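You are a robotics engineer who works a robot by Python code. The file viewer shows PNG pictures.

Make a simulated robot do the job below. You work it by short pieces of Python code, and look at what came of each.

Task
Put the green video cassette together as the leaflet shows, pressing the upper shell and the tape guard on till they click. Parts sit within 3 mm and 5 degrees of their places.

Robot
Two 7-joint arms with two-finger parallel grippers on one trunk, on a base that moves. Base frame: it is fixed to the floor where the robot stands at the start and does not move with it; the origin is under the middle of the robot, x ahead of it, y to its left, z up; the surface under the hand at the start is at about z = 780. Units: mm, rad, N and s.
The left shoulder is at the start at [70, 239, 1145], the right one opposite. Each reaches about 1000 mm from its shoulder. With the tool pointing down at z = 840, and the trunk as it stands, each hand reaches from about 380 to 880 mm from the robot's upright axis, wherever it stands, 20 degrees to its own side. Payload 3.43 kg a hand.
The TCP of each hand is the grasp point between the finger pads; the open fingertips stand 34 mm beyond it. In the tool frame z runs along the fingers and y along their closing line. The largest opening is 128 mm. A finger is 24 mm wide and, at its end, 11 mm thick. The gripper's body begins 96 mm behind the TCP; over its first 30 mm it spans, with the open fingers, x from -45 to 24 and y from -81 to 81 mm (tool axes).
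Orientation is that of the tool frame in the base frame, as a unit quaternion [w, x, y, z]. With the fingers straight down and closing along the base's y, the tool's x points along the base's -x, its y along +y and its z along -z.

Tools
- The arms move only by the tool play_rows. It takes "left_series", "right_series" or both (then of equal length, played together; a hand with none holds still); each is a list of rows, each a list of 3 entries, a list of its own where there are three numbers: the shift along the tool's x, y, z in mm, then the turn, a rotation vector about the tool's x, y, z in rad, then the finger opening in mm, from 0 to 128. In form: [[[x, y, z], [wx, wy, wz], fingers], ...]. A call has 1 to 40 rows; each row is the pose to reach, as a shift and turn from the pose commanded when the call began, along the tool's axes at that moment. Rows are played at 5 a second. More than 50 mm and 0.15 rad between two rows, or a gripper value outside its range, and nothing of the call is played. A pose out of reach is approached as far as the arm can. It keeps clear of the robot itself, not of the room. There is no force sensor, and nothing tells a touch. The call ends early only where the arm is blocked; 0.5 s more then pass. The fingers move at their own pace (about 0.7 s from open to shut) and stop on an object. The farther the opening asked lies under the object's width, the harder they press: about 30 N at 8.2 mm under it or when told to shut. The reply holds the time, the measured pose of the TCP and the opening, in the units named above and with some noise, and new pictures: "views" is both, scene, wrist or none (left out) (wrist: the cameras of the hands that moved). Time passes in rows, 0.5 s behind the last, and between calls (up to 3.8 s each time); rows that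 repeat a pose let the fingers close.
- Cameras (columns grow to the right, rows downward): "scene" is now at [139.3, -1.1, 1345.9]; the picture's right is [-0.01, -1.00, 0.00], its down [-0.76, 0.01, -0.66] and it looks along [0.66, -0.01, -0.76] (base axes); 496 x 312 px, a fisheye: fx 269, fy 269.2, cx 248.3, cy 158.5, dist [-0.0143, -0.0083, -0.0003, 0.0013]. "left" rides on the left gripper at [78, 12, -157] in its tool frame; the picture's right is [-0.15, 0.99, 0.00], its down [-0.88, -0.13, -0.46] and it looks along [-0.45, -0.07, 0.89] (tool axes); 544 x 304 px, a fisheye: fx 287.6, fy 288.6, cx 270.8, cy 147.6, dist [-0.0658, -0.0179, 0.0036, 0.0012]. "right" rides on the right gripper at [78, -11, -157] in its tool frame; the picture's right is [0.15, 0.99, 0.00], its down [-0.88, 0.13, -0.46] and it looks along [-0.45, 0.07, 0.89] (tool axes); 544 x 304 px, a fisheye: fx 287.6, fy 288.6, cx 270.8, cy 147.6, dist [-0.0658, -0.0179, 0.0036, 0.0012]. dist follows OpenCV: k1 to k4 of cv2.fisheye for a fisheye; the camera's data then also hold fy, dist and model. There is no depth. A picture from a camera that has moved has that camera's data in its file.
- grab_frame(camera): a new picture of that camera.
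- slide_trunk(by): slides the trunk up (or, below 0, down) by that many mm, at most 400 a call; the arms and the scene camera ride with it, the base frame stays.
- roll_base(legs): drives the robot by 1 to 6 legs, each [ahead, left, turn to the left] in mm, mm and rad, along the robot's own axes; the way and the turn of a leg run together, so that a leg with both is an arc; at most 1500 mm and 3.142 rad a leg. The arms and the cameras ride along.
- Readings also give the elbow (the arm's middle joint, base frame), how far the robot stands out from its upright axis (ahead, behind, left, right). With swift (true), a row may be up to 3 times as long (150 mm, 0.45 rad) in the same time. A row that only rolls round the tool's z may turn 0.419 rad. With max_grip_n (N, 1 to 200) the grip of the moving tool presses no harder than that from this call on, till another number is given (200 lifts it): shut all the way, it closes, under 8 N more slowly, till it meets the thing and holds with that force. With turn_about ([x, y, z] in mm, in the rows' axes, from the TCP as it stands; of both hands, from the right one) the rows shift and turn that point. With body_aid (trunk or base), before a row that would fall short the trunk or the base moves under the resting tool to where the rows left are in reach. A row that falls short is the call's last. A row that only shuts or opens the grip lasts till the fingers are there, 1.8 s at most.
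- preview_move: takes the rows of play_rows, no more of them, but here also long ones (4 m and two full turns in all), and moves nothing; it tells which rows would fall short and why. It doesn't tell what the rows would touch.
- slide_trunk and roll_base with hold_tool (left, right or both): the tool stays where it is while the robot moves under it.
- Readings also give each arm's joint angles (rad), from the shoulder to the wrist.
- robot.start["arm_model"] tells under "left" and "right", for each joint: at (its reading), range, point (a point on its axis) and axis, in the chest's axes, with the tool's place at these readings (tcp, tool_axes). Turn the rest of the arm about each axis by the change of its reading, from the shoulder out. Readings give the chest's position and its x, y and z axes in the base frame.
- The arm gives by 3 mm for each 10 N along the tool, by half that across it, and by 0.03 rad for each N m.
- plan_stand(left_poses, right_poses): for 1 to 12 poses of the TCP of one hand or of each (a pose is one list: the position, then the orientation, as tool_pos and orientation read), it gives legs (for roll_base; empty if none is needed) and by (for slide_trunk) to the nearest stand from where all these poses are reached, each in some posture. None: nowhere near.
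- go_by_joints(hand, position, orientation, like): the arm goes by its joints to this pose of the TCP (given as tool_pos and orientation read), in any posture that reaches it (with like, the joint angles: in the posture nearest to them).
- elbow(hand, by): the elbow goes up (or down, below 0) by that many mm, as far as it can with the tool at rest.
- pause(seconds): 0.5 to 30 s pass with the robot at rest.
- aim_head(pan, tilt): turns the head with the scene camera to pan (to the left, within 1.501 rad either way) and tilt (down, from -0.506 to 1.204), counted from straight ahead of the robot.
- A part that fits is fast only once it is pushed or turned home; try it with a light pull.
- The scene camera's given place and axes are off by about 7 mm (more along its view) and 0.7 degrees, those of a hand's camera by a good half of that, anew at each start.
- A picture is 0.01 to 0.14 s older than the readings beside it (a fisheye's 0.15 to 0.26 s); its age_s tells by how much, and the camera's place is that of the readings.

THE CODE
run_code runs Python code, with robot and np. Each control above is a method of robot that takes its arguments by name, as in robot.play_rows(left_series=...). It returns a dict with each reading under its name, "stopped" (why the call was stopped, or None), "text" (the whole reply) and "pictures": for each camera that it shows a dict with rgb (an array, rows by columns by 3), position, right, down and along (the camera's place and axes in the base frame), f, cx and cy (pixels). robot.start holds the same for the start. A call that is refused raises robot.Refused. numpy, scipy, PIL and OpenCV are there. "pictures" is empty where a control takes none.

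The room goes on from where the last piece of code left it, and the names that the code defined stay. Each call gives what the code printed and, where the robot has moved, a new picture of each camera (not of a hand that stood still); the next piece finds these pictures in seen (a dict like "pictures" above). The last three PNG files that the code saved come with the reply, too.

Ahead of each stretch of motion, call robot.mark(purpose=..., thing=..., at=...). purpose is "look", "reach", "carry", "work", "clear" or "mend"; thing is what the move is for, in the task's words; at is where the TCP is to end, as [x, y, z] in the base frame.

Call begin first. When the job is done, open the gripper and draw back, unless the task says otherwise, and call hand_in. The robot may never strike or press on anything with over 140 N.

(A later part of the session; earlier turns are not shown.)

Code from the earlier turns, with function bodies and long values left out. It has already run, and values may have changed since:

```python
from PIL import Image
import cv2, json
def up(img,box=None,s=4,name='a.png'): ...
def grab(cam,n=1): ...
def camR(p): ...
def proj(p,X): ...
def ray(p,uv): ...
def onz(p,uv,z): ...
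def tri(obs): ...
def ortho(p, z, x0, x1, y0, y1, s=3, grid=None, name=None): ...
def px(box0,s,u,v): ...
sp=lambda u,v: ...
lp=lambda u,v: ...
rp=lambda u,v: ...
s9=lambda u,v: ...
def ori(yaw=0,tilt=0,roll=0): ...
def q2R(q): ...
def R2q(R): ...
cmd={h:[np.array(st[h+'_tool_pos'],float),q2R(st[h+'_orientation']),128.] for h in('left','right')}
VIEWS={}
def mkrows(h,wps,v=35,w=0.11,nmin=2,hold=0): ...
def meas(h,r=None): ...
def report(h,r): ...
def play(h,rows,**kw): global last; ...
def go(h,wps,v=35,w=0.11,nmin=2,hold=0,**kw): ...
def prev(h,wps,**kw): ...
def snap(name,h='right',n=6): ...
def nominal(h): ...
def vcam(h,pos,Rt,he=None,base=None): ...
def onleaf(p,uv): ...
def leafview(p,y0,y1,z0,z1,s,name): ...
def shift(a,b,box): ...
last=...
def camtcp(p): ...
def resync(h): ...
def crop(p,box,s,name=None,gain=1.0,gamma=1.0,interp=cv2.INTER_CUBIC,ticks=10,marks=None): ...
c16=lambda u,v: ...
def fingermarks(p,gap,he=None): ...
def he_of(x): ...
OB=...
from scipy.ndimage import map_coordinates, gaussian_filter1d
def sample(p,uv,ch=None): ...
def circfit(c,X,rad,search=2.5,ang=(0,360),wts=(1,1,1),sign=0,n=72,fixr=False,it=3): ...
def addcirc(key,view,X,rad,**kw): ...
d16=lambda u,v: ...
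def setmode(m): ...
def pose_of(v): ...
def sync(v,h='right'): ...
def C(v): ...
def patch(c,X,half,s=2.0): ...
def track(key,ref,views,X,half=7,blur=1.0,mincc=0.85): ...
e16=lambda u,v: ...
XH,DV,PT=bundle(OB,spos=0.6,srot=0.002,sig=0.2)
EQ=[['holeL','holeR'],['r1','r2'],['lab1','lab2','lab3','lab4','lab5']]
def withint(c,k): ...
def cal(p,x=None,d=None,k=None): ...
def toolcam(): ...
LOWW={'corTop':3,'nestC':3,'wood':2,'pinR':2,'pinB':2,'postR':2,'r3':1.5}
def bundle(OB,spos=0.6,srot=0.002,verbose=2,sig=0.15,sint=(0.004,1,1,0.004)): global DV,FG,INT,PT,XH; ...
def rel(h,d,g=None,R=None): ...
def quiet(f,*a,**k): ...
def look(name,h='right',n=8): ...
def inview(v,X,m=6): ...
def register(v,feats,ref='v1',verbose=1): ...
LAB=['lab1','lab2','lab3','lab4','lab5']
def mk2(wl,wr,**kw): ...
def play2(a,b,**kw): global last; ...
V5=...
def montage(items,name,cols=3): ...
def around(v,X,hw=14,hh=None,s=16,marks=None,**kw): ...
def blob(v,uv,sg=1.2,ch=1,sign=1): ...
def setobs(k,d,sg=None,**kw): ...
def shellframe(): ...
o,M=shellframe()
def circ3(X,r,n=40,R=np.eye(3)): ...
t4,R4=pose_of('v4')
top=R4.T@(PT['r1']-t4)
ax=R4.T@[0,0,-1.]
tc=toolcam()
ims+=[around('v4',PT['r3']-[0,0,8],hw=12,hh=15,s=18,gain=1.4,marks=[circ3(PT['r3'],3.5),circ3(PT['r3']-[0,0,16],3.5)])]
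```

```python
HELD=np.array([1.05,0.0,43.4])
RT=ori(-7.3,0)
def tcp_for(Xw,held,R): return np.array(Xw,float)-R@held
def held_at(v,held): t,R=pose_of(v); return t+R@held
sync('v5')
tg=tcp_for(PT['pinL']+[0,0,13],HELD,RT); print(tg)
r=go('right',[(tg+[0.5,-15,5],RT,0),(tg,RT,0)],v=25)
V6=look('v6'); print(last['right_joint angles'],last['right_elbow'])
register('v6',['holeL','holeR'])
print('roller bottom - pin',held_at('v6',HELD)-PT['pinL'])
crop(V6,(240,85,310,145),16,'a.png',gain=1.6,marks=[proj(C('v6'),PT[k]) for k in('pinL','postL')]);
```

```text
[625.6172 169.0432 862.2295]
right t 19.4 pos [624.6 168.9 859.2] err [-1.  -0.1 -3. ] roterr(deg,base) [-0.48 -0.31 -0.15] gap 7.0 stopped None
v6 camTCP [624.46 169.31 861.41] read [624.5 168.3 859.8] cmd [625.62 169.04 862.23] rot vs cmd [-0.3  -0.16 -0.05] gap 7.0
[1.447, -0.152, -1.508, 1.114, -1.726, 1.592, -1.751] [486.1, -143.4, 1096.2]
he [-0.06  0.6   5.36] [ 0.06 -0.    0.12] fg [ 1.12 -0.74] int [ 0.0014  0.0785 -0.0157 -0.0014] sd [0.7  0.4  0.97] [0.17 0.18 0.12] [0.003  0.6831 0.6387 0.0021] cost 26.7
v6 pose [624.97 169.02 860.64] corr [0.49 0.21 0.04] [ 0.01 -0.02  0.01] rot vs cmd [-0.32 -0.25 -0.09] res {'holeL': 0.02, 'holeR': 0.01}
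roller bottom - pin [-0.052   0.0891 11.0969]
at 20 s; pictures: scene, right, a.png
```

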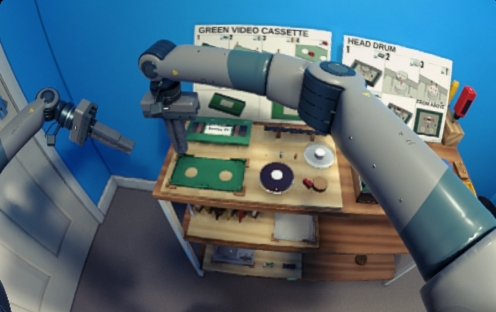

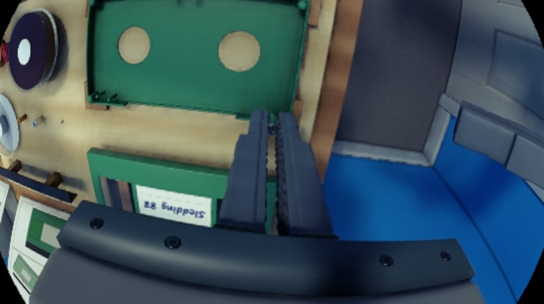

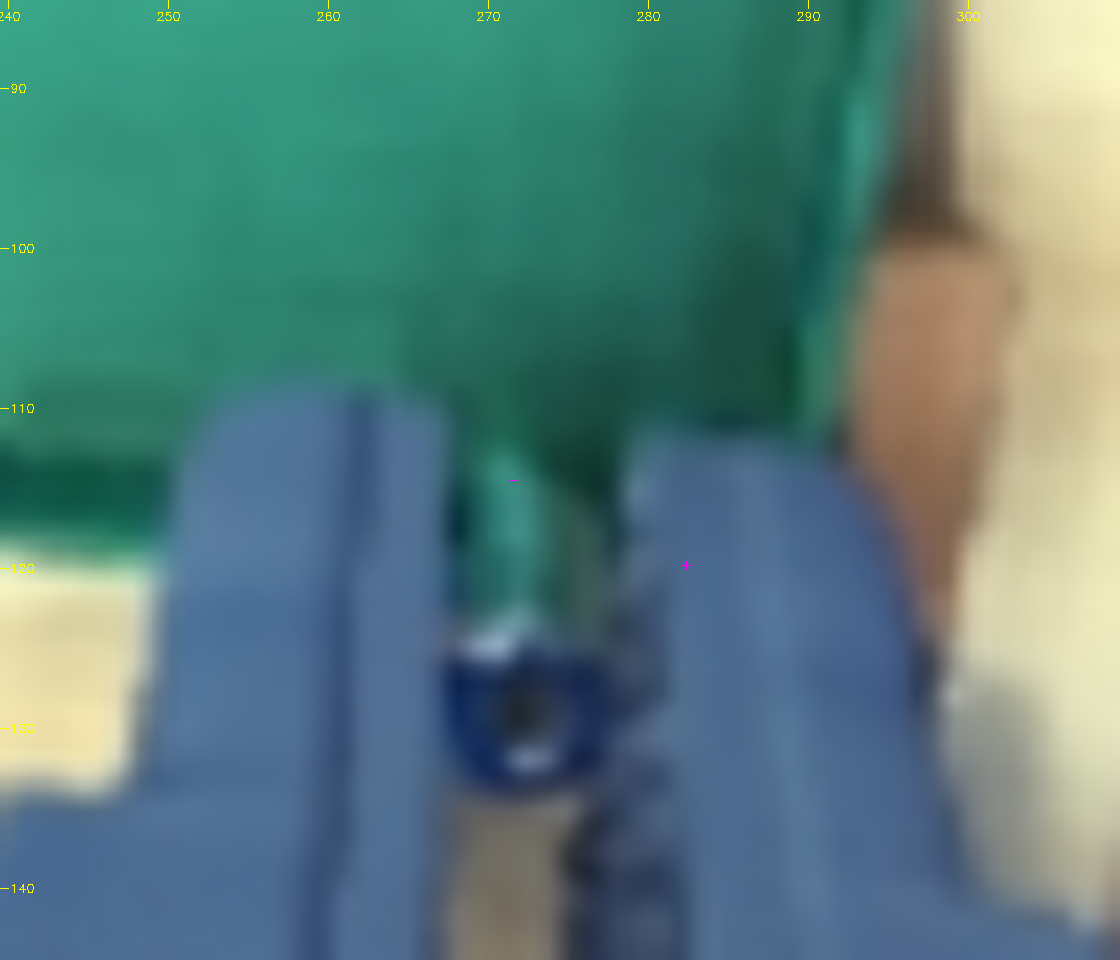

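```python
register('v6',['holeL','holeR','lab1','lab2','lab3','lab4','lab5','r2'])
print('roller bottom - pin',held_at('v6',HELD)-PT['pinL'])
montage([around('v6',PT['pinR'],hw=22,hh=14,s=15,gain=1.6,marks=[PT[k] for k in('pinR','pinB','postR')]),around('v6',PT['pinR'],hw=22,hh=14,s=15,gain=1.6),around('v6',[540,188,805],hw=22,hh=14,s=15,gain=1.6),around('v5',[540,188,805],hw=22,hh=14,s=15,gain=1.6)],'a.png',2)
L6=snap('l6','left',8); crop(L6,(205,75,285,135),14,'b.png',gain=1.3);
```

```text
he [-0.09  0.66  5.3 ] [0.06 0.   0.12] fg [ 1.12 -0.74] int [ 0.0016  0.1364  0.027  -0.0015] sd [0.69 0.38 0.96] [0.16 0.17 0.12] [0.003  0.5909 0.5954 0.002 ] cost 28.6
v6 pose [624.97 169.03 860.59] corr [ 0.5   0.23 -0.01] [0.01 0.   0.03] rot vs cmd [-0.32 -0.23 -0.08] res {'r2': 0.03, 'holeL': 0.02, 'holeR': 0.01, 'lab1': 0.12, 'lab2': 0.13, 'lab3': 0.11, 'lab4': 0.05, 'lab5': 0.12}
roller bottom - pin [-0.0558  0.1525 11.0925]
at 20 s; pictures: a.png, b.png
```

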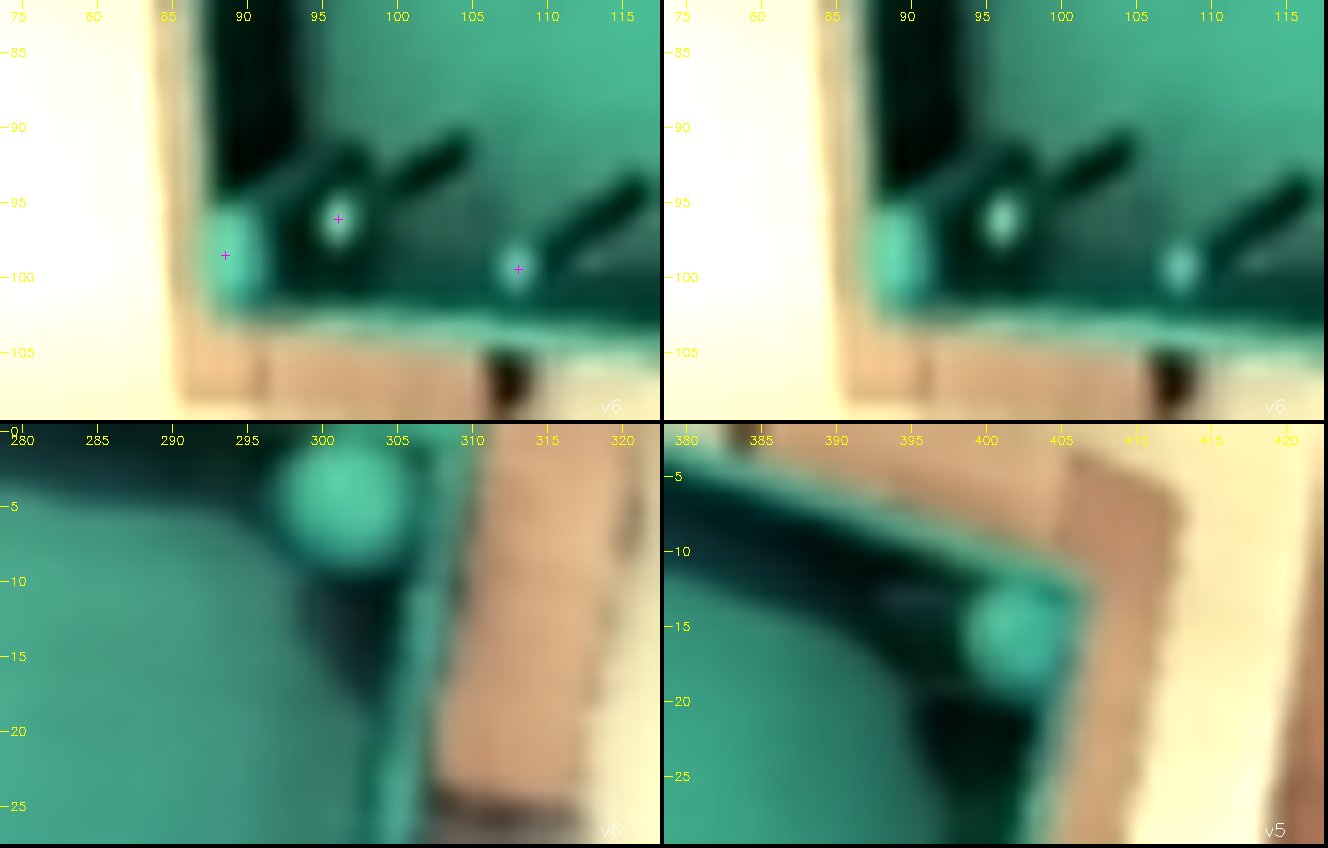

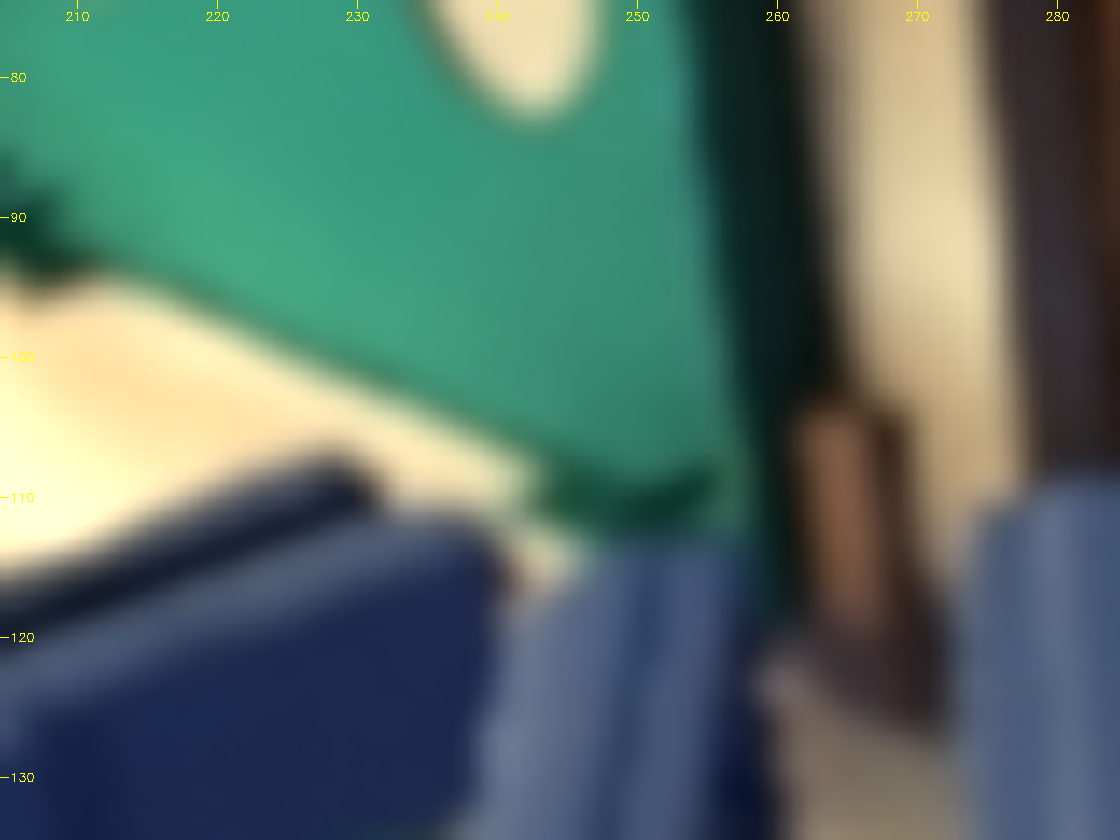

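```python
setobs('pinR',dict(v6=(96.1,96.1)),1.1); setobs('pinB',dict(v6=(108,99.2)),1.1)
setobs('postNL',dict(v6=(301.8,4.5),v5=(402.1,15.5))); LOWW['postNL']=2.5; EQ.append(['postL','postNL'])
bundle(OB,verbose=1)
def held_from(v,k,h=16.5,dx=0.12):
    t,R=pose_of(v); x=R.T@(PT[k]-[0,0,h]-t); x[1]=0; x[0]+=dx; return x
HELD=held_from('v4','r1'); print(HELD,PT['pinL'],PT['postNL'])
def step_to(v,held,Xw,g=None,n=3,h='right'):
    sync(v); d=np.array(Xw,float)-held_at(v,held); print('step',d.round(2))
    return go(h,[rel(h,d,g)],nmin=n)
r=step_to('v6',HELD,PT['pinL']+[0,0,2.0])
V7=look('v7'); print(last['right_joint angles'])
register('v7',['holeL','holeR','r2']+LAB)
print('roller bottom - pin',held_at('v7',HELD)-PT['pinL'])
crop(V7,(240,85,310,145),16,'a.png',gain=1.6,marks=[proj(C('v7'),PT['pinL']-[0,0,14])]);
```

```text
he [-0.05  0.65  5.3 ] [0.06 0.   0.11] fg [ 1.12 -0.74] int [ 0.0017  0.1623 -0.0018 -0.0014] sd [0.68 0.38 0.96] [0.16 0.17 0.11] [0.003  0.5871 0.5938 0.002 ] cost 29.0
[ 1.086   0.     43.2299] [624.169  168.7375 806.1072] [539.5736 188.7875 805.9279]
step [ 0.1  -0.19 -9.27]
right t 20.8 pos [624.8 168.  851.2] err [-0.3 -0.8 -0.1] roterr(deg,base) [-0.15  0.03 -0.08] gap 7.0 stopped None
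v7 camTCP [626.08 168.75 852.07] read [624.7 168.2 851.1] cmd [625.08 168.84 851.34] rot vs cmd [0.01 0.1  0.  ] gap 7.0
[1.435, -0.154, -1.517, 1.108, -1.733, 1.581, -1.754]
he [-0.03  0.64  5.16] [ 0.06 -0.    0.12] fg [ 1.12 -0.74] int [ 0.0023  0.115   0.0658 -0.0014] sd [0.68 0.35 0.96] [0.15 0.17 0.11] [0.003  0.5541 0.5425 0.002 ] cost 32.0
v7 pose [625.29 168.8  851.49] corr [-0.1   0.32 -0.09] [0.05 0.02 0.02] rot vs cmd [-0.03  0.02 -0.01] res {'r2': 0.12, 'holeL': 0.03, 'holeR': 0.06, 'lab1': 0.17, 'lab2': 0.2, 'lab3': 0.11, 'lab4': 0.05, 'lab5': 0.08}
roller bottom - pin [0.2141 0.1956 1.9785]
at 21 s; pictures: scene, right, a.png
```

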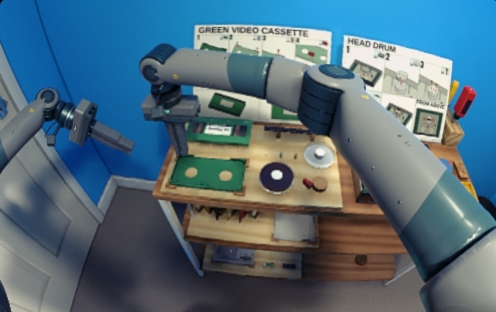

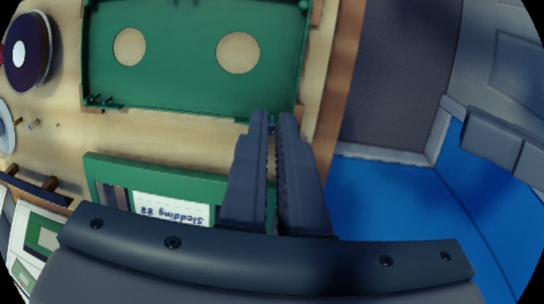

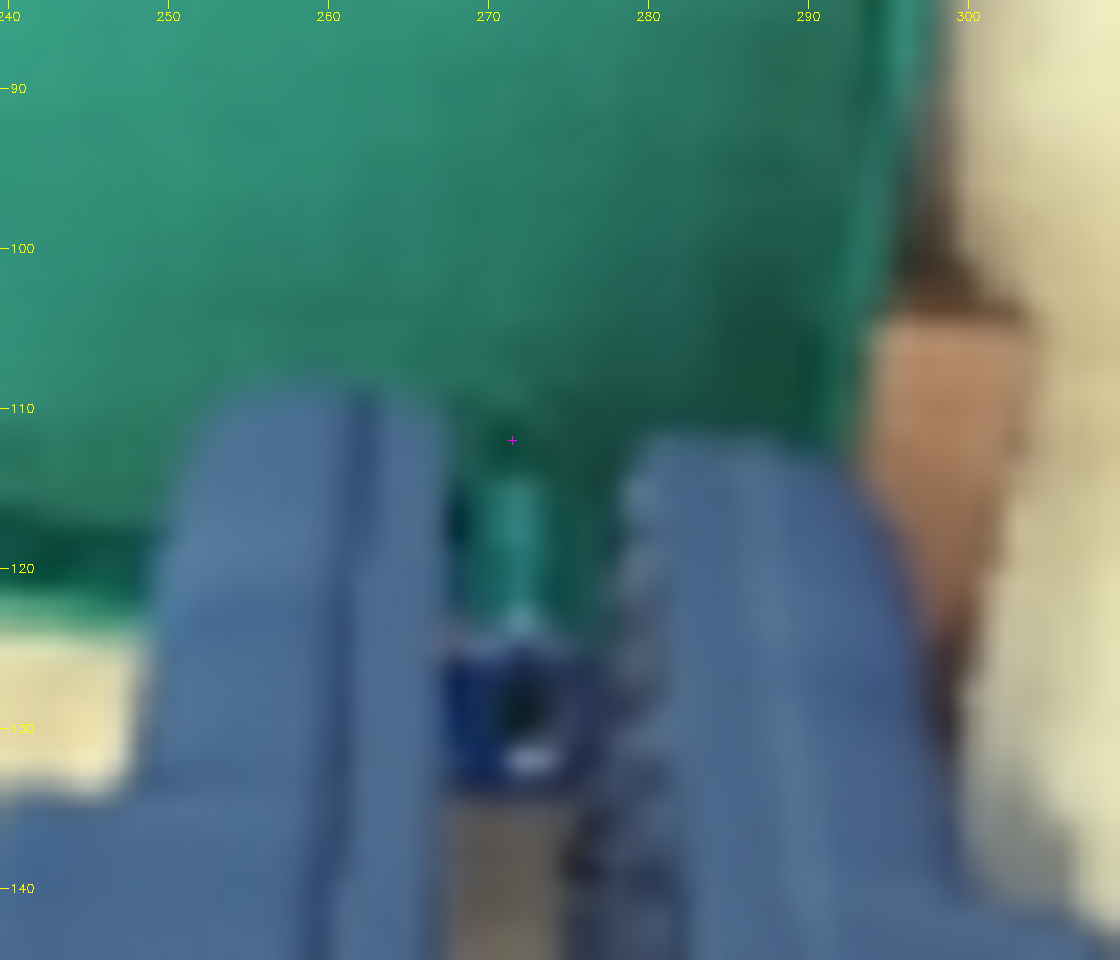

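```python
HELD=held_from('v4','r1'); HELD[1]=0.08
sync('v7'); d=PT['pinL']-held_at('v7',HELD); print(d)
r=go('right',[rel('right',[d[0],d[1],-1.2]),rel('right',[d[0],d[1],d[2]-4.0])],nmin=4)
V8=look('v8')
register('v8',['holeL','holeR','r2']+LAB)
print('roller bottom - pin',held_at('v8',HELD)-PT['pinL'])
montage([crop(VIEWS[v],(255,100,290,140),18,gain=1.6,ticks=5) for v in('v7','v8')],'a.png',2)
```

```text
[-0.1386 -0.2872 -2.1804]
right t 22.5 pos [625.9 167.9 845. ] err [ 0.7 -0.6 -0.3] roterr(deg,base) [-0.02 -0.12 -0.07] gap 7.0 stopped None
v8 camTCP [626.7  167.76 844.98] read [626.  167.9 844.7] cmd [625.15 168.51 845.31] rot vs cmd [-0.01  0.07  0.11] gap 7.0
he [-0.06  0.72  5.09] [ 0.08 -0.    0.15] fg [ 1.12 -0.74] int [ 0.0026  0.0966  0.1552 -0.0016] sd [0.68 0.34 0.96] [0.15 0.16 0.1 ] [0.0031 0.5417 0.5251 0.0021] cost 34.7
v8 pose [625.8  167.88 845.17] corr [-0.55  0.05  0.33] [ 0.01 -0.05 -0.07] rot vs cmd [-0.06 -0.07 -0.05] res {'r2': 0.07, 'holeL': 0.14, 'holeR': 0.06, 'lab1': 0.04, 'lab2': 0.2}
roller bottom - pin [ 0.578  -0.6059 -4.0883]
at 23 s; pictures: scene, right, a.png
```

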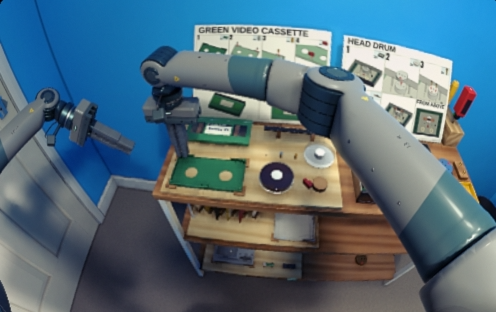

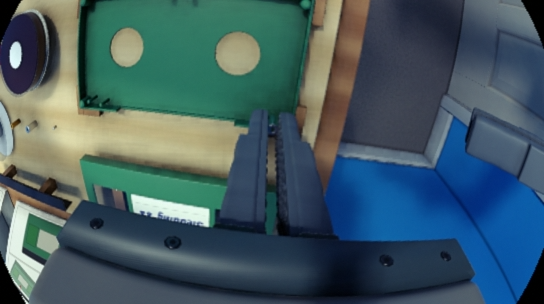

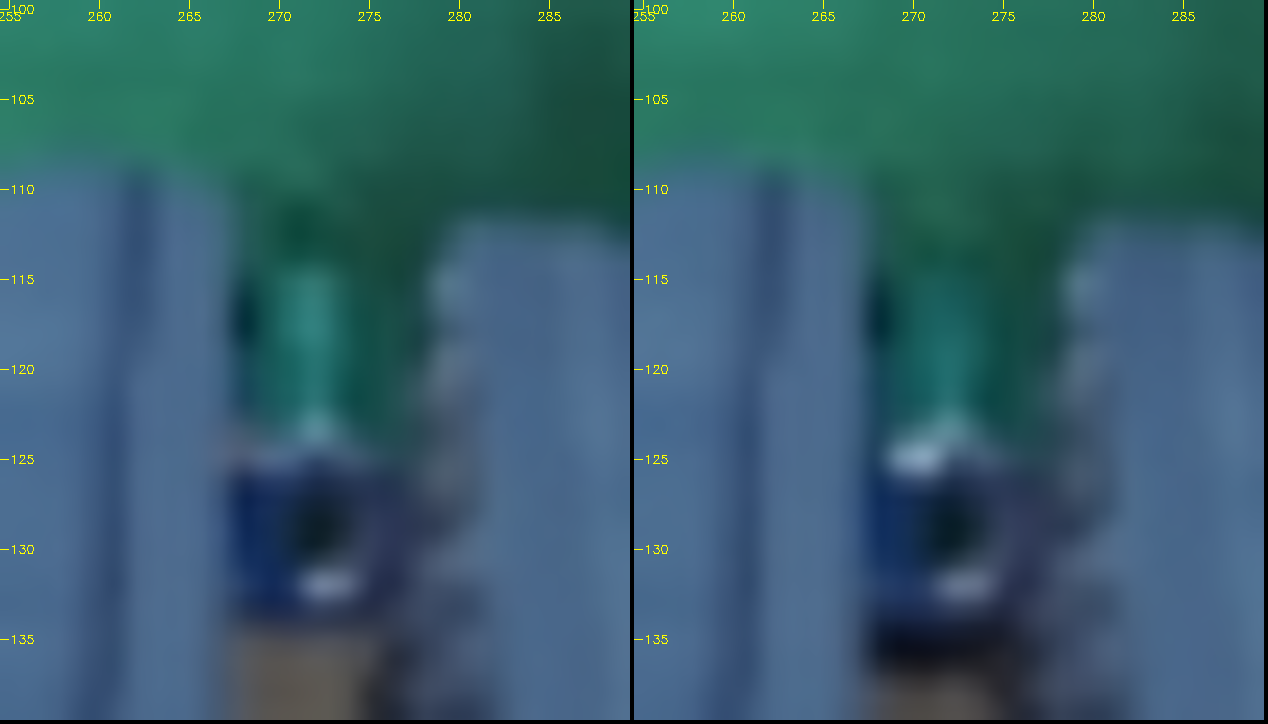

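```python
sync('v8')
rows=mkrows('right',[rel('right',[-0.15,0.15,-4.2])],nmin=3)
r=play('right',rows)
V9=look('v9')
register('v9',['holeL','holeR','r2']+LAB)
print('roller bottom - pin',held_at('v9',HELD)-PT['pinL'])
dz=(held_at('v9',HELD)-PT['pinL'])[2]
if dz<-7:
    r=play('right',[[[0,0,0],[0,0,0],16.]])
    V10=look('v10')
    register('v10',['holeL','holeR','r2']+LAB)
    P=PT['pinL']; seat=np.array([P[0],P[1],808.2])
    montage([crop(VIEWS['v9'],(255,100,290,140),18,gain=1.6,ticks=5),crop(V10,(255,100,290,140),18,gain=1.6,ticks=5,marks=[proj(C('v10'),circ3(seat,4))])],'a.png',2)
```

```text
right t 23.9 pos [624.9 167.6 842.5] err [-0.8 -0.4  1.5] roterr(deg,base) [ 0.04 -0.05 -0.02] gap 7.0 stopped None
v9 camTCP [626.08 167.4  843.12] read [625.  167.7 842.5] cmd [625.65 168.03 840.97] rot vs cmd [-0.09  0.18  0.11] gap 7.0
he [-0.05  0.73  5.04] [ 0.09 -0.01  0.14] fg [ 1.12 -0.74] int [ 0.0028  0.064   0.2208 -0.0016] sd [0.68 0.33 0.97] [0.15 0.16 0.1 ] [0.0031 0.5327 0.5029 0.0021] cost 36.3
v9 pose [625.83 167.97 843.18] corr [0.3  0.42 0.37] [ 0.03 -0.04 -0.02] rot vs cmd [-0.05  0.03  0.03] res {'r2': 0.08, 'holeL': 0.04, 'holeR': 0.09, 'lab1': 0.1, 'lab2': 0.08}
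roller bottom - pin [ 0.7303 -0.436  -6.1059]
at 24 s; pictures: scene
```

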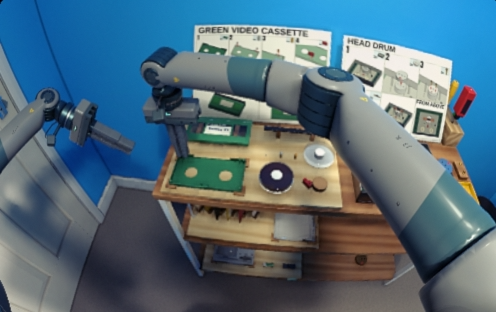

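```python
montage([crop(VIEWS[v],(255,100,290,140),12,gain=1.8,ticks=5) for v in('v7','v8','v9')],'a.png',3)
for v in('v5','v6','v7','v8','v9'):
    rd=VIEWS[v]['read']; print(v,rd['right_joint angles'],rd['right_tool_pos'],rd['chest position'],rd['right_finger_gap'],pose_of(v)[0].round(2))
L9=snap('l9','left',8); crop(L9,(205,75,285,135),12,'b.png',gain=1.3);
```

```text
v5 [1.45, 0.058, -1.485, 1.354, -1.714, 1.614, -1.731] [627.2, 85.5, 871.3] [5.5, 1.5, 1147.0] 7.0 [627.62  85.23 872.02]
v6 [1.447, -0.152, -1.508, 1.114, -1.726, 1.592, -1.751] [624.5, 168.3, 859.8] [5.4, 2.0, 1147.0] 7.0 [625.09 168.73 860.43]
v7 [1.435, -0.154, -1.517, 1.108, -1.733, 1.581, -1.754] [624.7, 168.2, 851.1] [5.4, 2.0, 1147.0] 7.0 [625.34 168.68 851.33]
v8 [1.428, -0.152, -1.522, 1.107, -1.738, 1.573, -1.756] [626.0, 167.9, 844.7] [5.4, 2.0, 1147.0] 7.0 [625.71 167.77 845.09]
v9 [1.426, -0.155, -1.524, 1.1, -1.74, 1.571, -1.759] [625.0, 167.7, 842.5] [4.1, 2.4, 1148.1] 7.0 [625.83 167.97 843.18]
at 24 s; pictures: a.png, b.png
```

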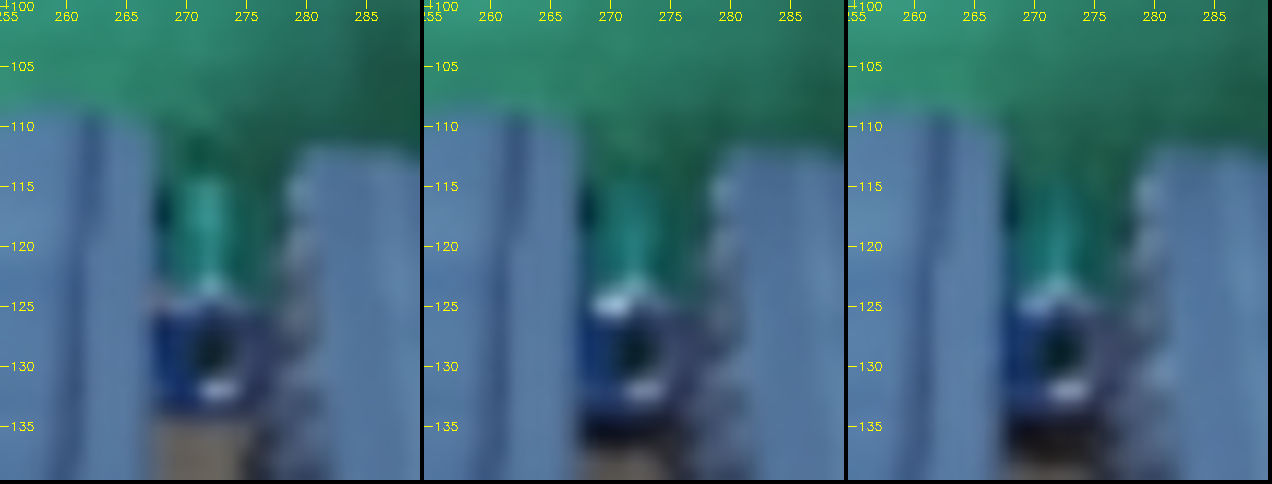

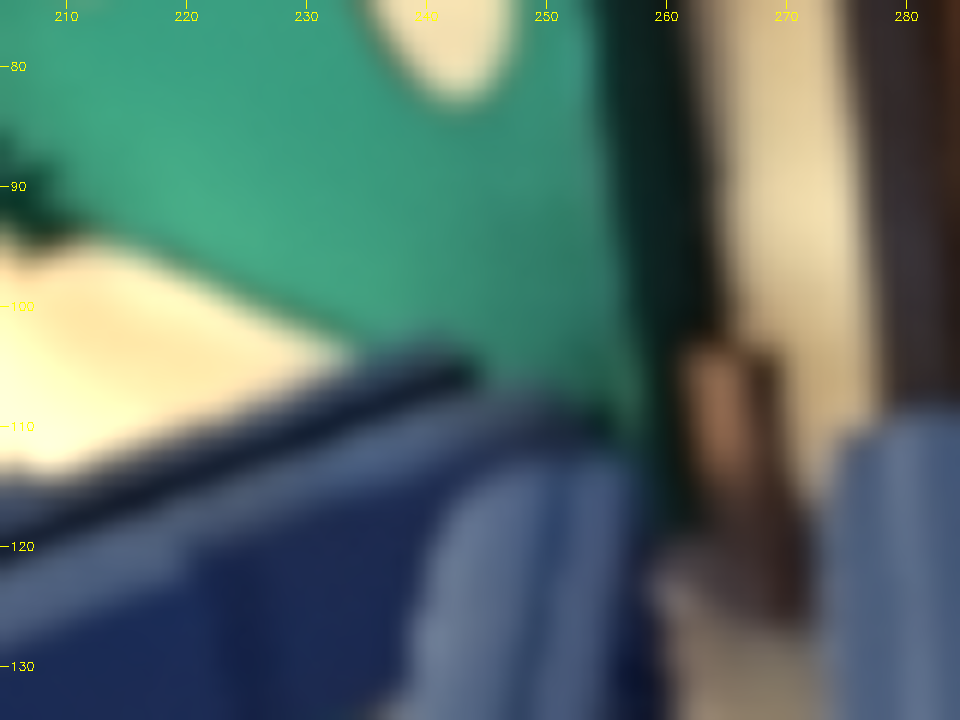

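```python
robot.mark(purpose='clear',thing='first steel guide roller',at=[625,168,843])
r=play('right',[[[0,0,0],[0,0,0],18.]])
V10=look('v10'); print(last['chest position'])
register('v10',['holeL','holeR','r2']+LAB)
P=PT['pinL']; seat=np.array([P[0],P[1],808.2])
montage([crop(V10,(250,100,295,140),15,gain=1.6,ticks=5),crop(V10,(250,100,295,140),15,gain=1.6,ticks=5,marks=[proj(C('v10'),circ3(seat,4)),proj(C('v10'),circ3(seat+[0,0,8],4))])],'a.png',2)
```

```text
right t 25.0 pos [625.  167.7 842.4] err [-0.7 -0.3  1.4] roterr(deg,base) [-0.08 -0.04 -0.02] gap 17.7 stopped None
v10 camTCP [626.09 167.36 842.97] read [625.  167.7 842.4] cmd [625.65 168.03 840.97] rot vs cmd [-0.13  0.21  0.15] gap 17.6
[4.1, 2.5, 1148.1]
he [0.02 0.75 5.02] [ 0.13 -0.03  0.16] fg [ 1.12 -0.74] int [ 0.003  -0.095   0.1959 -0.0016] sd [0.68 0.33 0.97] [0.15 0.16 0.1 ] [0.0031 0.5364 0.4915 0.0021] cost 72.9
v10 pose [625.43 167.81 843.56] corr [-0.11  0.28  0.87] [ 0.08 -0.    0.08] rot vs cmd [-0.02  0.08  0.14] res {'r2': 0.09, 'holeL': 0.53, 'holeR': 0.15, 'lab1': 4.24, 'lab2': 0.03}
at 26 s; pictures: scene, right, a.png
```

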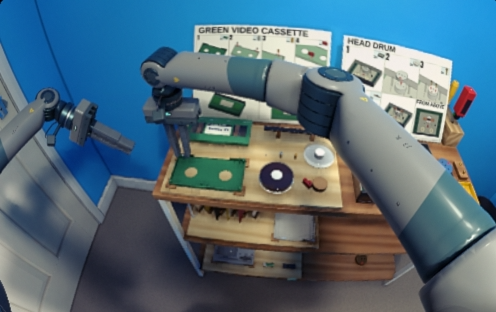

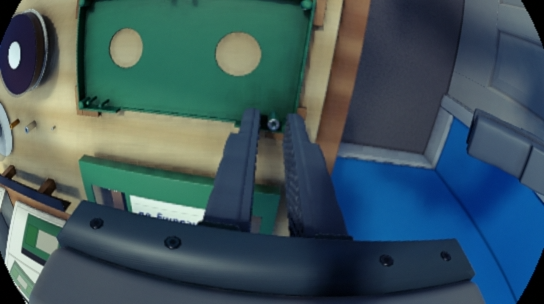

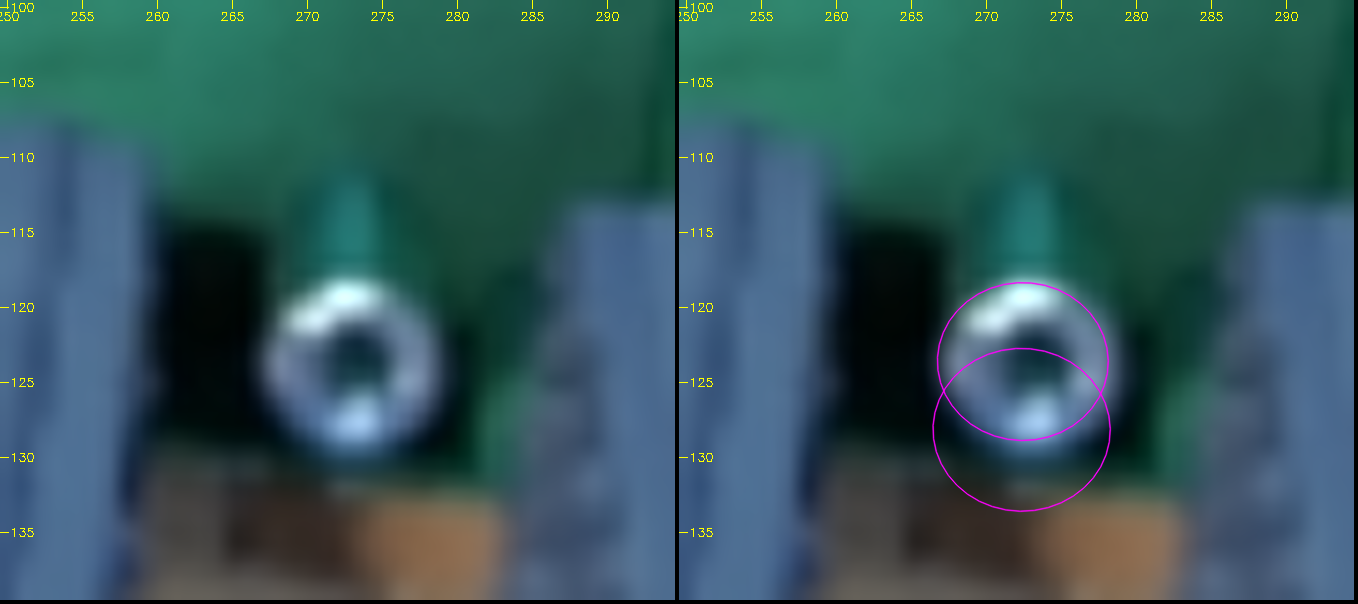

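```python
def prune(th=1.0):
    for k in list(OB):
        if k not in PT: continue
        bad=[v for v,uv in OB[k] if np.linalg.norm(proj(C(v),PT[k])-uv)>th*max(1,LOWW.get(k,1)/1.5)]
        if bad: print('prune',k,bad); OB[k]=[o for o in OB[k] if o[0] not in bad]
prune(); bundle(OB,verbose=1)
sync('v10')
g=PT['r2']+[0,0,34-6.8]; print(g)
robot.mark(purpose='reach',thing='second steel guide roller',at=g.tolist())
p0=cmd['right'][0]
r=go('right',[(p0+[0,-1,16],RT,18),(p0+[0,-50,30],RT,18),(g+[0,45,36],RT,18),(g+[0,1,16],RT,18),(g,RT,18)],v=32)
V11=look('v11'); print(last['chest position'])
register('v11',['holeL','holeR','hubE','r2','wood']+LAB); prune()
t,R=pose_of('v11'); print('roller top in tool',R.T@(PT['r2']-t))
montage([around('v11',PT['r2'],hw=22,hh=16,s=15,gain=1.3,marks=[circ3(PT['r2'],4)]),around('v11',PT['pinL'],hw=22,hh=16,s=15,gain=1.5,marks=[circ3([PT['pinL'][0],PT['pinL'][1],808.2],4)])],'a.png',2)
```

```text
prune lab1 ['v10']
he [-0.01  0.74  5.05] [ 0.12 -0.01  0.15] fg [ 1.12 -0.74] int [ 0.0028 -0.0652  0.1416 -0.0016] sd [0.68 0.32 0.97] [0.15 0.16 0.1 ] [0.0031 0.5344 0.4873 0.0021] cost 39.1
[627.4092 -96.8966 833.8194]
right t 28.5 pos [626.3 -97.  829.8] err [-1.1 -0.1 -4. ] roterr(deg,base) [ 0.13  0.22 -0.04] gap 18.1 stopped None
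v11 camTCP [626.28 -95.98 831.33] read [626.6 -97.2 829.5] cmd [627.41 -96.9  833.82] rot vs cmd [0.21 0.27 0.03] gap 18.1
[4.8, 1.0, 1144.9]
he [-0.16  0.81  5.25] [0.11 0.02 0.16] fg [ 1.12 -0.74] int [ 0.0016  0.0532  0.0847 -0.0008] sd [0.65 0.31 0.93] [0.14 0.16 0.1 ] [0.0028 0.5257 0.4615 0.0019] cost 43.1
v11 pose [626.66 -96.   829.99] corr [ 0.22  0.59 -0.43] [ 0.03 -0.12 -0.06] rot vs cmd [ 0.2   0.12 -0.06] res {'r2': 0.1, 'holeL': 0.09, 'hubE': 0.06, 'holeR': 0.2, 'lab1': 0.02, 'lab2': 0.12, 'lab3': 0.04, 'lab4': 0.11, 'lab5': 0.09}
roller top in tool [-0.9366 -1.0131 23.4605]
at 29 s; pictures: scene, right, a.png
```

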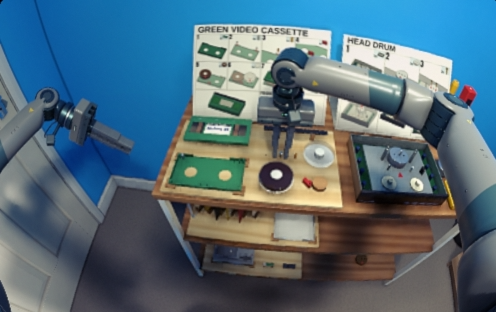

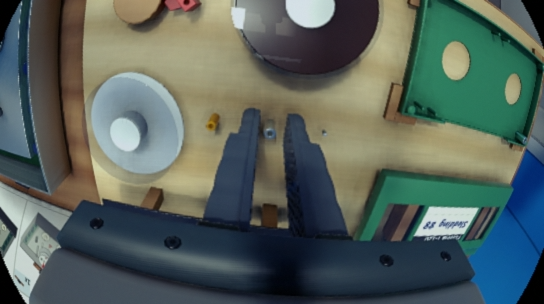

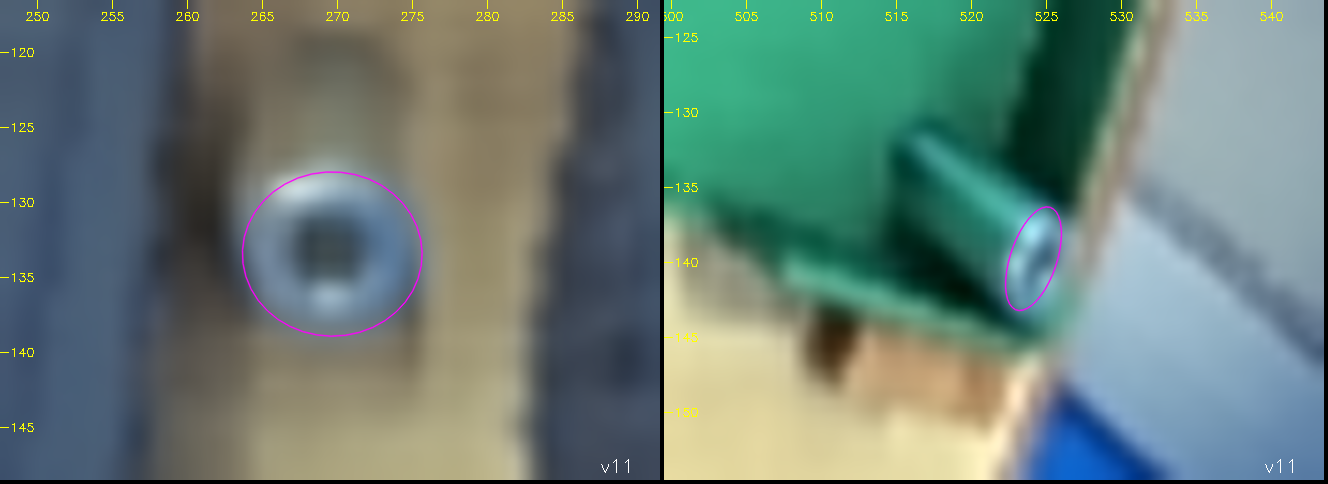

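```python
sync('v11')
d=PT['r2']+[0,0,34-6.8]-RT@[0.5,0,0]-cmd['right'][0]; print(d)
rows=mkrows('right',[rel('right',d,18)],nmin=2)
rows=rows+[[rows[-1][0],rows[-1][1],0.0]]
r=play('right',rows,max_grip_n=12)
V12=look('v12'); print(last['chest position'])
register('v12',['holeL','holeR','hubE','wood']+LAB); prune()
t,R=pose_of('v12'); top=R.T@(PT['r2']-t); print('roller top in tool',top)
HELD=held_from('v12','r2'); print(HELD)
tc=toolcam(); tc['f32']=V12['f32']
montage([around(tc,top+[0,0,7],hw=12,hh=15,s=18,gain=1.8,marks=m) for m in (None,[circ3(top*[1,0,1],4),circ3(HELD,4)])],'a.png',2)
```

```text
[ 1.2444 -1.1063  3.7341]
right t 30.1 pos [627.1 -96.3 834.9] err [-0.8  0.8  1.2] roterr(deg,base) [-0.18  0.22 -0.09] gap 7.3 stopped None
v12 camTCP [627.22 -98.33 833.9 ] read [627.1 -96.4 834.8] cmd [627.9  -97.11 833.73] rot vs cmd [-0.11  0.24  0.01] gap 7.4
[4.8, 1.0, 1144.9]
he [-0.27  0.82  5.33] [0.08 0.03 0.15] fg [ 1.12 -0.74] int [ 0.001   0.1982  0.1386 -0.0005] sd [0.64 0.3  0.92] [0.14 0.16 0.09] [0.0027 0.5185 0.4459 0.0018] cost 45.3
v12 pose [627.56 -97.38 834.27] corr [ 0.4  -0.01 -0.08] [ 0.03 -0.12  0.04] rot vs cmd [-0.12  0.12  0.  ] res {'holeL': 0.1, 'hubE': 0.08, 'holeR': 0.11, 'lab1': 0.07, 'lab2': 0.08, 'lab3': 0.05, 'lab4': 0.08, 'lab5': 0.05}
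roller top in tool [ 0.1672  0.2826 27.7267]
[ 0.2158  0.     44.2266]
at 31 s; pictures: scene, right, a.png
```

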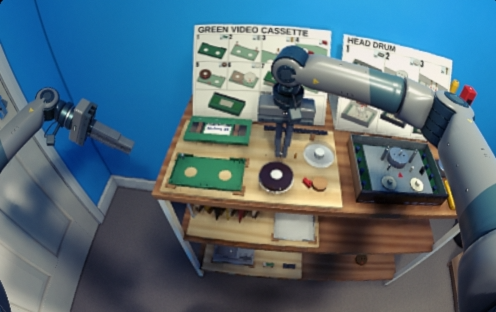

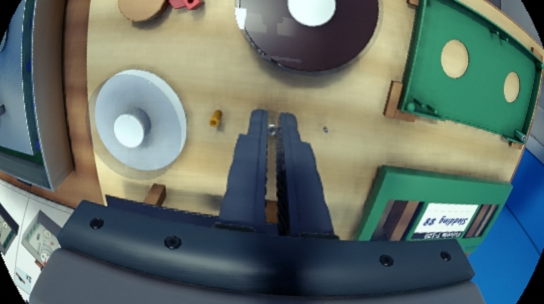

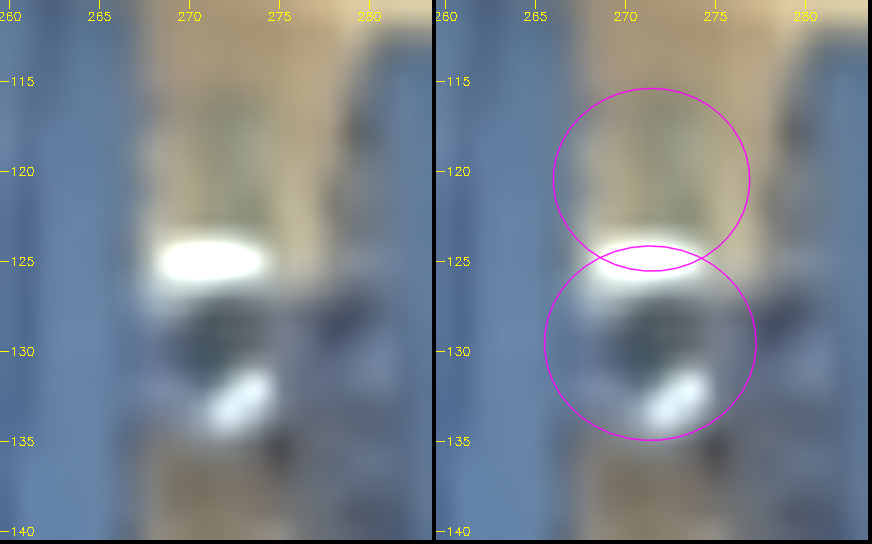

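```python
sync('v12'); HELD[1]=0.05
tg=tcp_for(PT['pinR']+[0,0,9],HELD,RT); p0=cmd['right'][0]; print(tg)
robot.mark(purpose='carry',thing='second steel guide roller',at=(tg-[0,0,16]).tolist())
r=go('right',[(p0+[0,0,14],cmd['right'][1],0),(p0+[-4,22,34],RT,0),(tg+[3,-18,12],RT,0),(tg,RT,0)],v=22)
V13=look('v13'); print(last['chest position'])
register('v13',['holeL','holeR','hubE','wood','lab1','lab4']); prune()
HELD=held_from('v12','r2'); HELD[1]=0.05
print('roller bottom - pin',held_at('v13',HELD)-PT['pinR'])
tc=toolcam(); tc['f32']=V13['f32']
montage([crop(V13,(250,100,295,140),15,gain=1.7,ticks=5,marks=m) for m in(None,[proj(tc,circ3(HELD,4)),proj(tc,circ3(HELD-[0,0,16.5],4)),proj(C('v13'),PT['pinR']),proj(C('v13'),PT['pinR']-[0,0,14])])],'a.png',2)
```

```text
[604.6013  13.5157 859.459 ]
right t 32.8 pos [604.9  13.3 858.7] err [ 0.3 -0.2 -0.8] roterr(deg,base) [ 0.22 -0.13 -0.27] gap 7.4 stopped None
v13 camTCP [604.6   13.76 861.11] read [604.9  13.7 858.3] cmd [604.6   13.52 859.46] rot vs cmd [ 0.51 -0.14 -0.02] gap 7.4
[4.9, 1.3, 1144.4]
he [-0.26  0.82  5.31] [0.09 0.03 0.15] fg [ 1.12 -0.74] int [ 0.0012  0.1757  0.1328 -0.0005] sd [0.64 0.29 0.92] [0.14 0.16 0.09] [0.0027 0.5183 0.4446 0.0018] cost 46.8
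v13 pose [604.44  13.07 859.55] corr [-0.31 -0.66 -0.15] [-0.    0.    0.04] rot vs cmd [ 0.36 -0.13 -0.11] res {'holeL': 0.02, 'hubE': 0.09, 'holeR': 0.08, 'wood': 0.13, 'lab1': 0.09}
roller bottom - pin [-0.0762 -0.2206  9.0416]
at 33 s; pictures: scene, right, a.png
```

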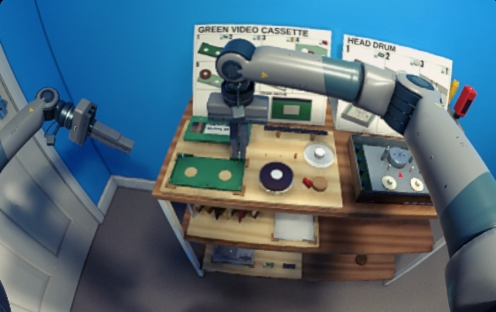

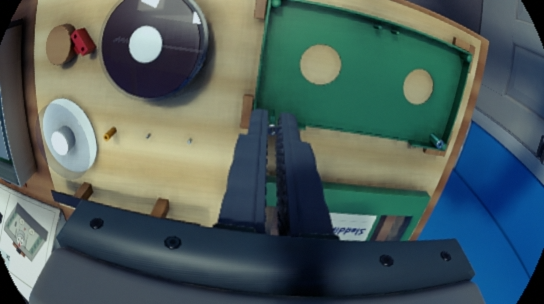

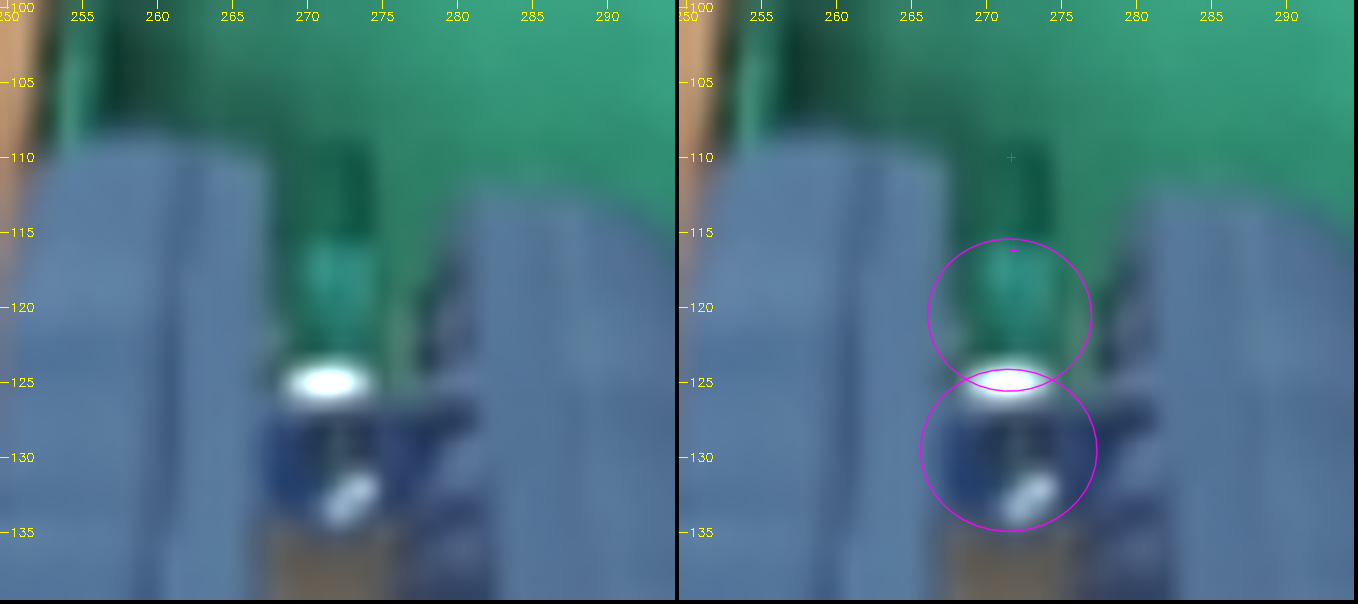

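```python
r=step_to('v13',HELD,PT['pinR']+[0,0.12,1.6])
V14=look('v14'); print(last['chest position'])
register('v14',['holeL','holeR','hubE','wood','lab1']); prune()
HELD=held_from('v12','r2'); HELD[1]=0.05
print('roller bottom - pin',held_at('v14',HELD)-PT['pinR'])
tc=toolcam()
montage([crop(V14,(250,100,295,140),15,gain=1.7,ticks=5,marks=m) for m in(None,[proj(tc,circ3(HELD,4)),proj(tc,circ3(HELD-[0,0,16.5],4)),proj(C('v14'),PT['pinR']-[0,0,14])])],'a.png',2)
```

```text
step [ 0.08  0.34 -7.44]
right t 34.6 pos [604.5  13.8 852.8] err [-0.   0.4  0.7] roterr(deg,base) [-0.14 -0.   -0.16] gap 7.4 stopped None
v14 camTCP [605.46  13.39 853.23] read [604.5  13.6 853.1] cmd [604.52  13.41 852.11] rot vs cmd [0.06 0.04 0.06] gap 7.4
[4.9, 1.3, 1144.4]
he [-0.26  0.81  5.27] [0.09 0.04 0.15] fg [ 1.12 -0.74] int [ 0.0013  0.1625  0.1181 -0.0006] sd [0.64 0.29 0.92] [0.14 0.16 0.09] [0.0027 0.5185 0.4433 0.0018] cost 47.6
v14 pose [604.97  13.4  852.88] corr [-0.01 -0.09 -0.28] [ 0.05 -0.    0.04] rot vs cmd [ 0.01  0.02 -0.01] res {'holeL': 0.01, 'hubE': 0.09, 'holeR': 0.07, 'wood': 0.07, 'lab1': 0.08}
roller bottom - pin [0.4487 0.1048 2.3354]
at 35 s; pictures: scene, right, a.png
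```

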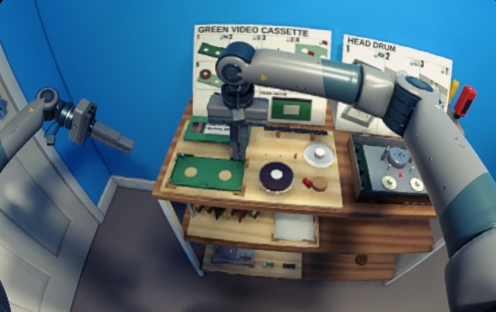

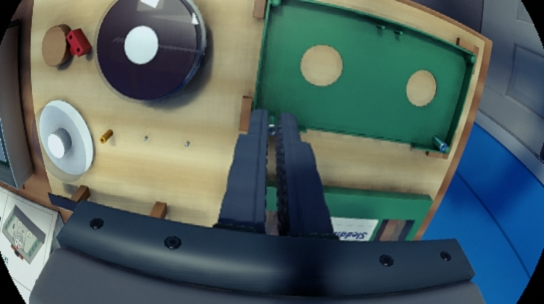

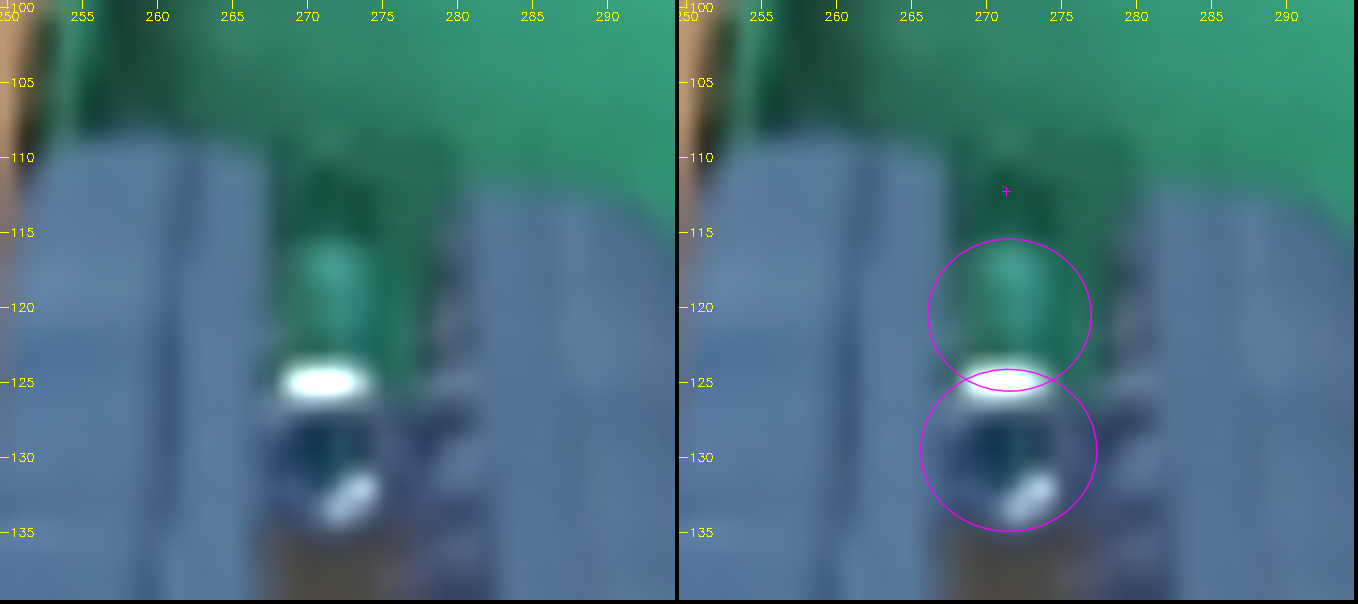

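```python
sync('v14'); d=PT['pinR']-held_at('v14',HELD)+[-0.1,0.05,0]; print(d)
r=go('right',[rel('right',[d[0],d[1],-1.3]),rel('right',[d[0],d[1],d[2]-8.0])],nmin=6)
V15=look('v15'); print(last['chest position'])
register('v15',['holeL','holeR','hubE','wood','lab1']); prune()
print('roller bottom - pin',held_at('v15',HELD)-PT['pinR'])
montage([crop(VIEWS[v],(255,100,290,140),15,gain=1.7,ticks=5) for v in('v14','v15')],'a.png',2)
```

```text
[-0.5487 -0.0548 -2.3354]
right t 36.6 pos [604.4  14.2 842.1] err [-0.   0.9 -0.4] roterr(deg,base) [-0.15 -0.02 -0.15] gap 7.4 stopped None
v15 camTCP [604.68  13.4  844.09] read [604.3  14.2 842.1] cmd [604.42  13.35 842.55] rot vs cmd [ 0.02 -0.02  0.06] gap 7.4
[4.8, 1.4, 1144.4]
he [-0.26  0.8   5.25] [0.09 0.04 0.15] fg [ 1.12 -0.74] int [ 0.0014  0.1488  0.0879 -0.0006] sd [0.64 0.29 0.92] [0.14 0.16 0.09] [0.0027 0.5187 0.4422 0.0018] cost 48.8
v15 pose [604.98  13.91 843.36] corr [0.5  0.11 0.26] [ 0.02 -0.    0.02] rot vs cmd [-0.05 -0.08 -0.02] res {'holeL': 0.11, 'hubE': 0.08, 'holeR': 0.11, 'wood': 0.1}
roller bottom - pin [ 0.5618  0.5811 -7.1634]
at 37 s; pictures: scene, right, a.png
```

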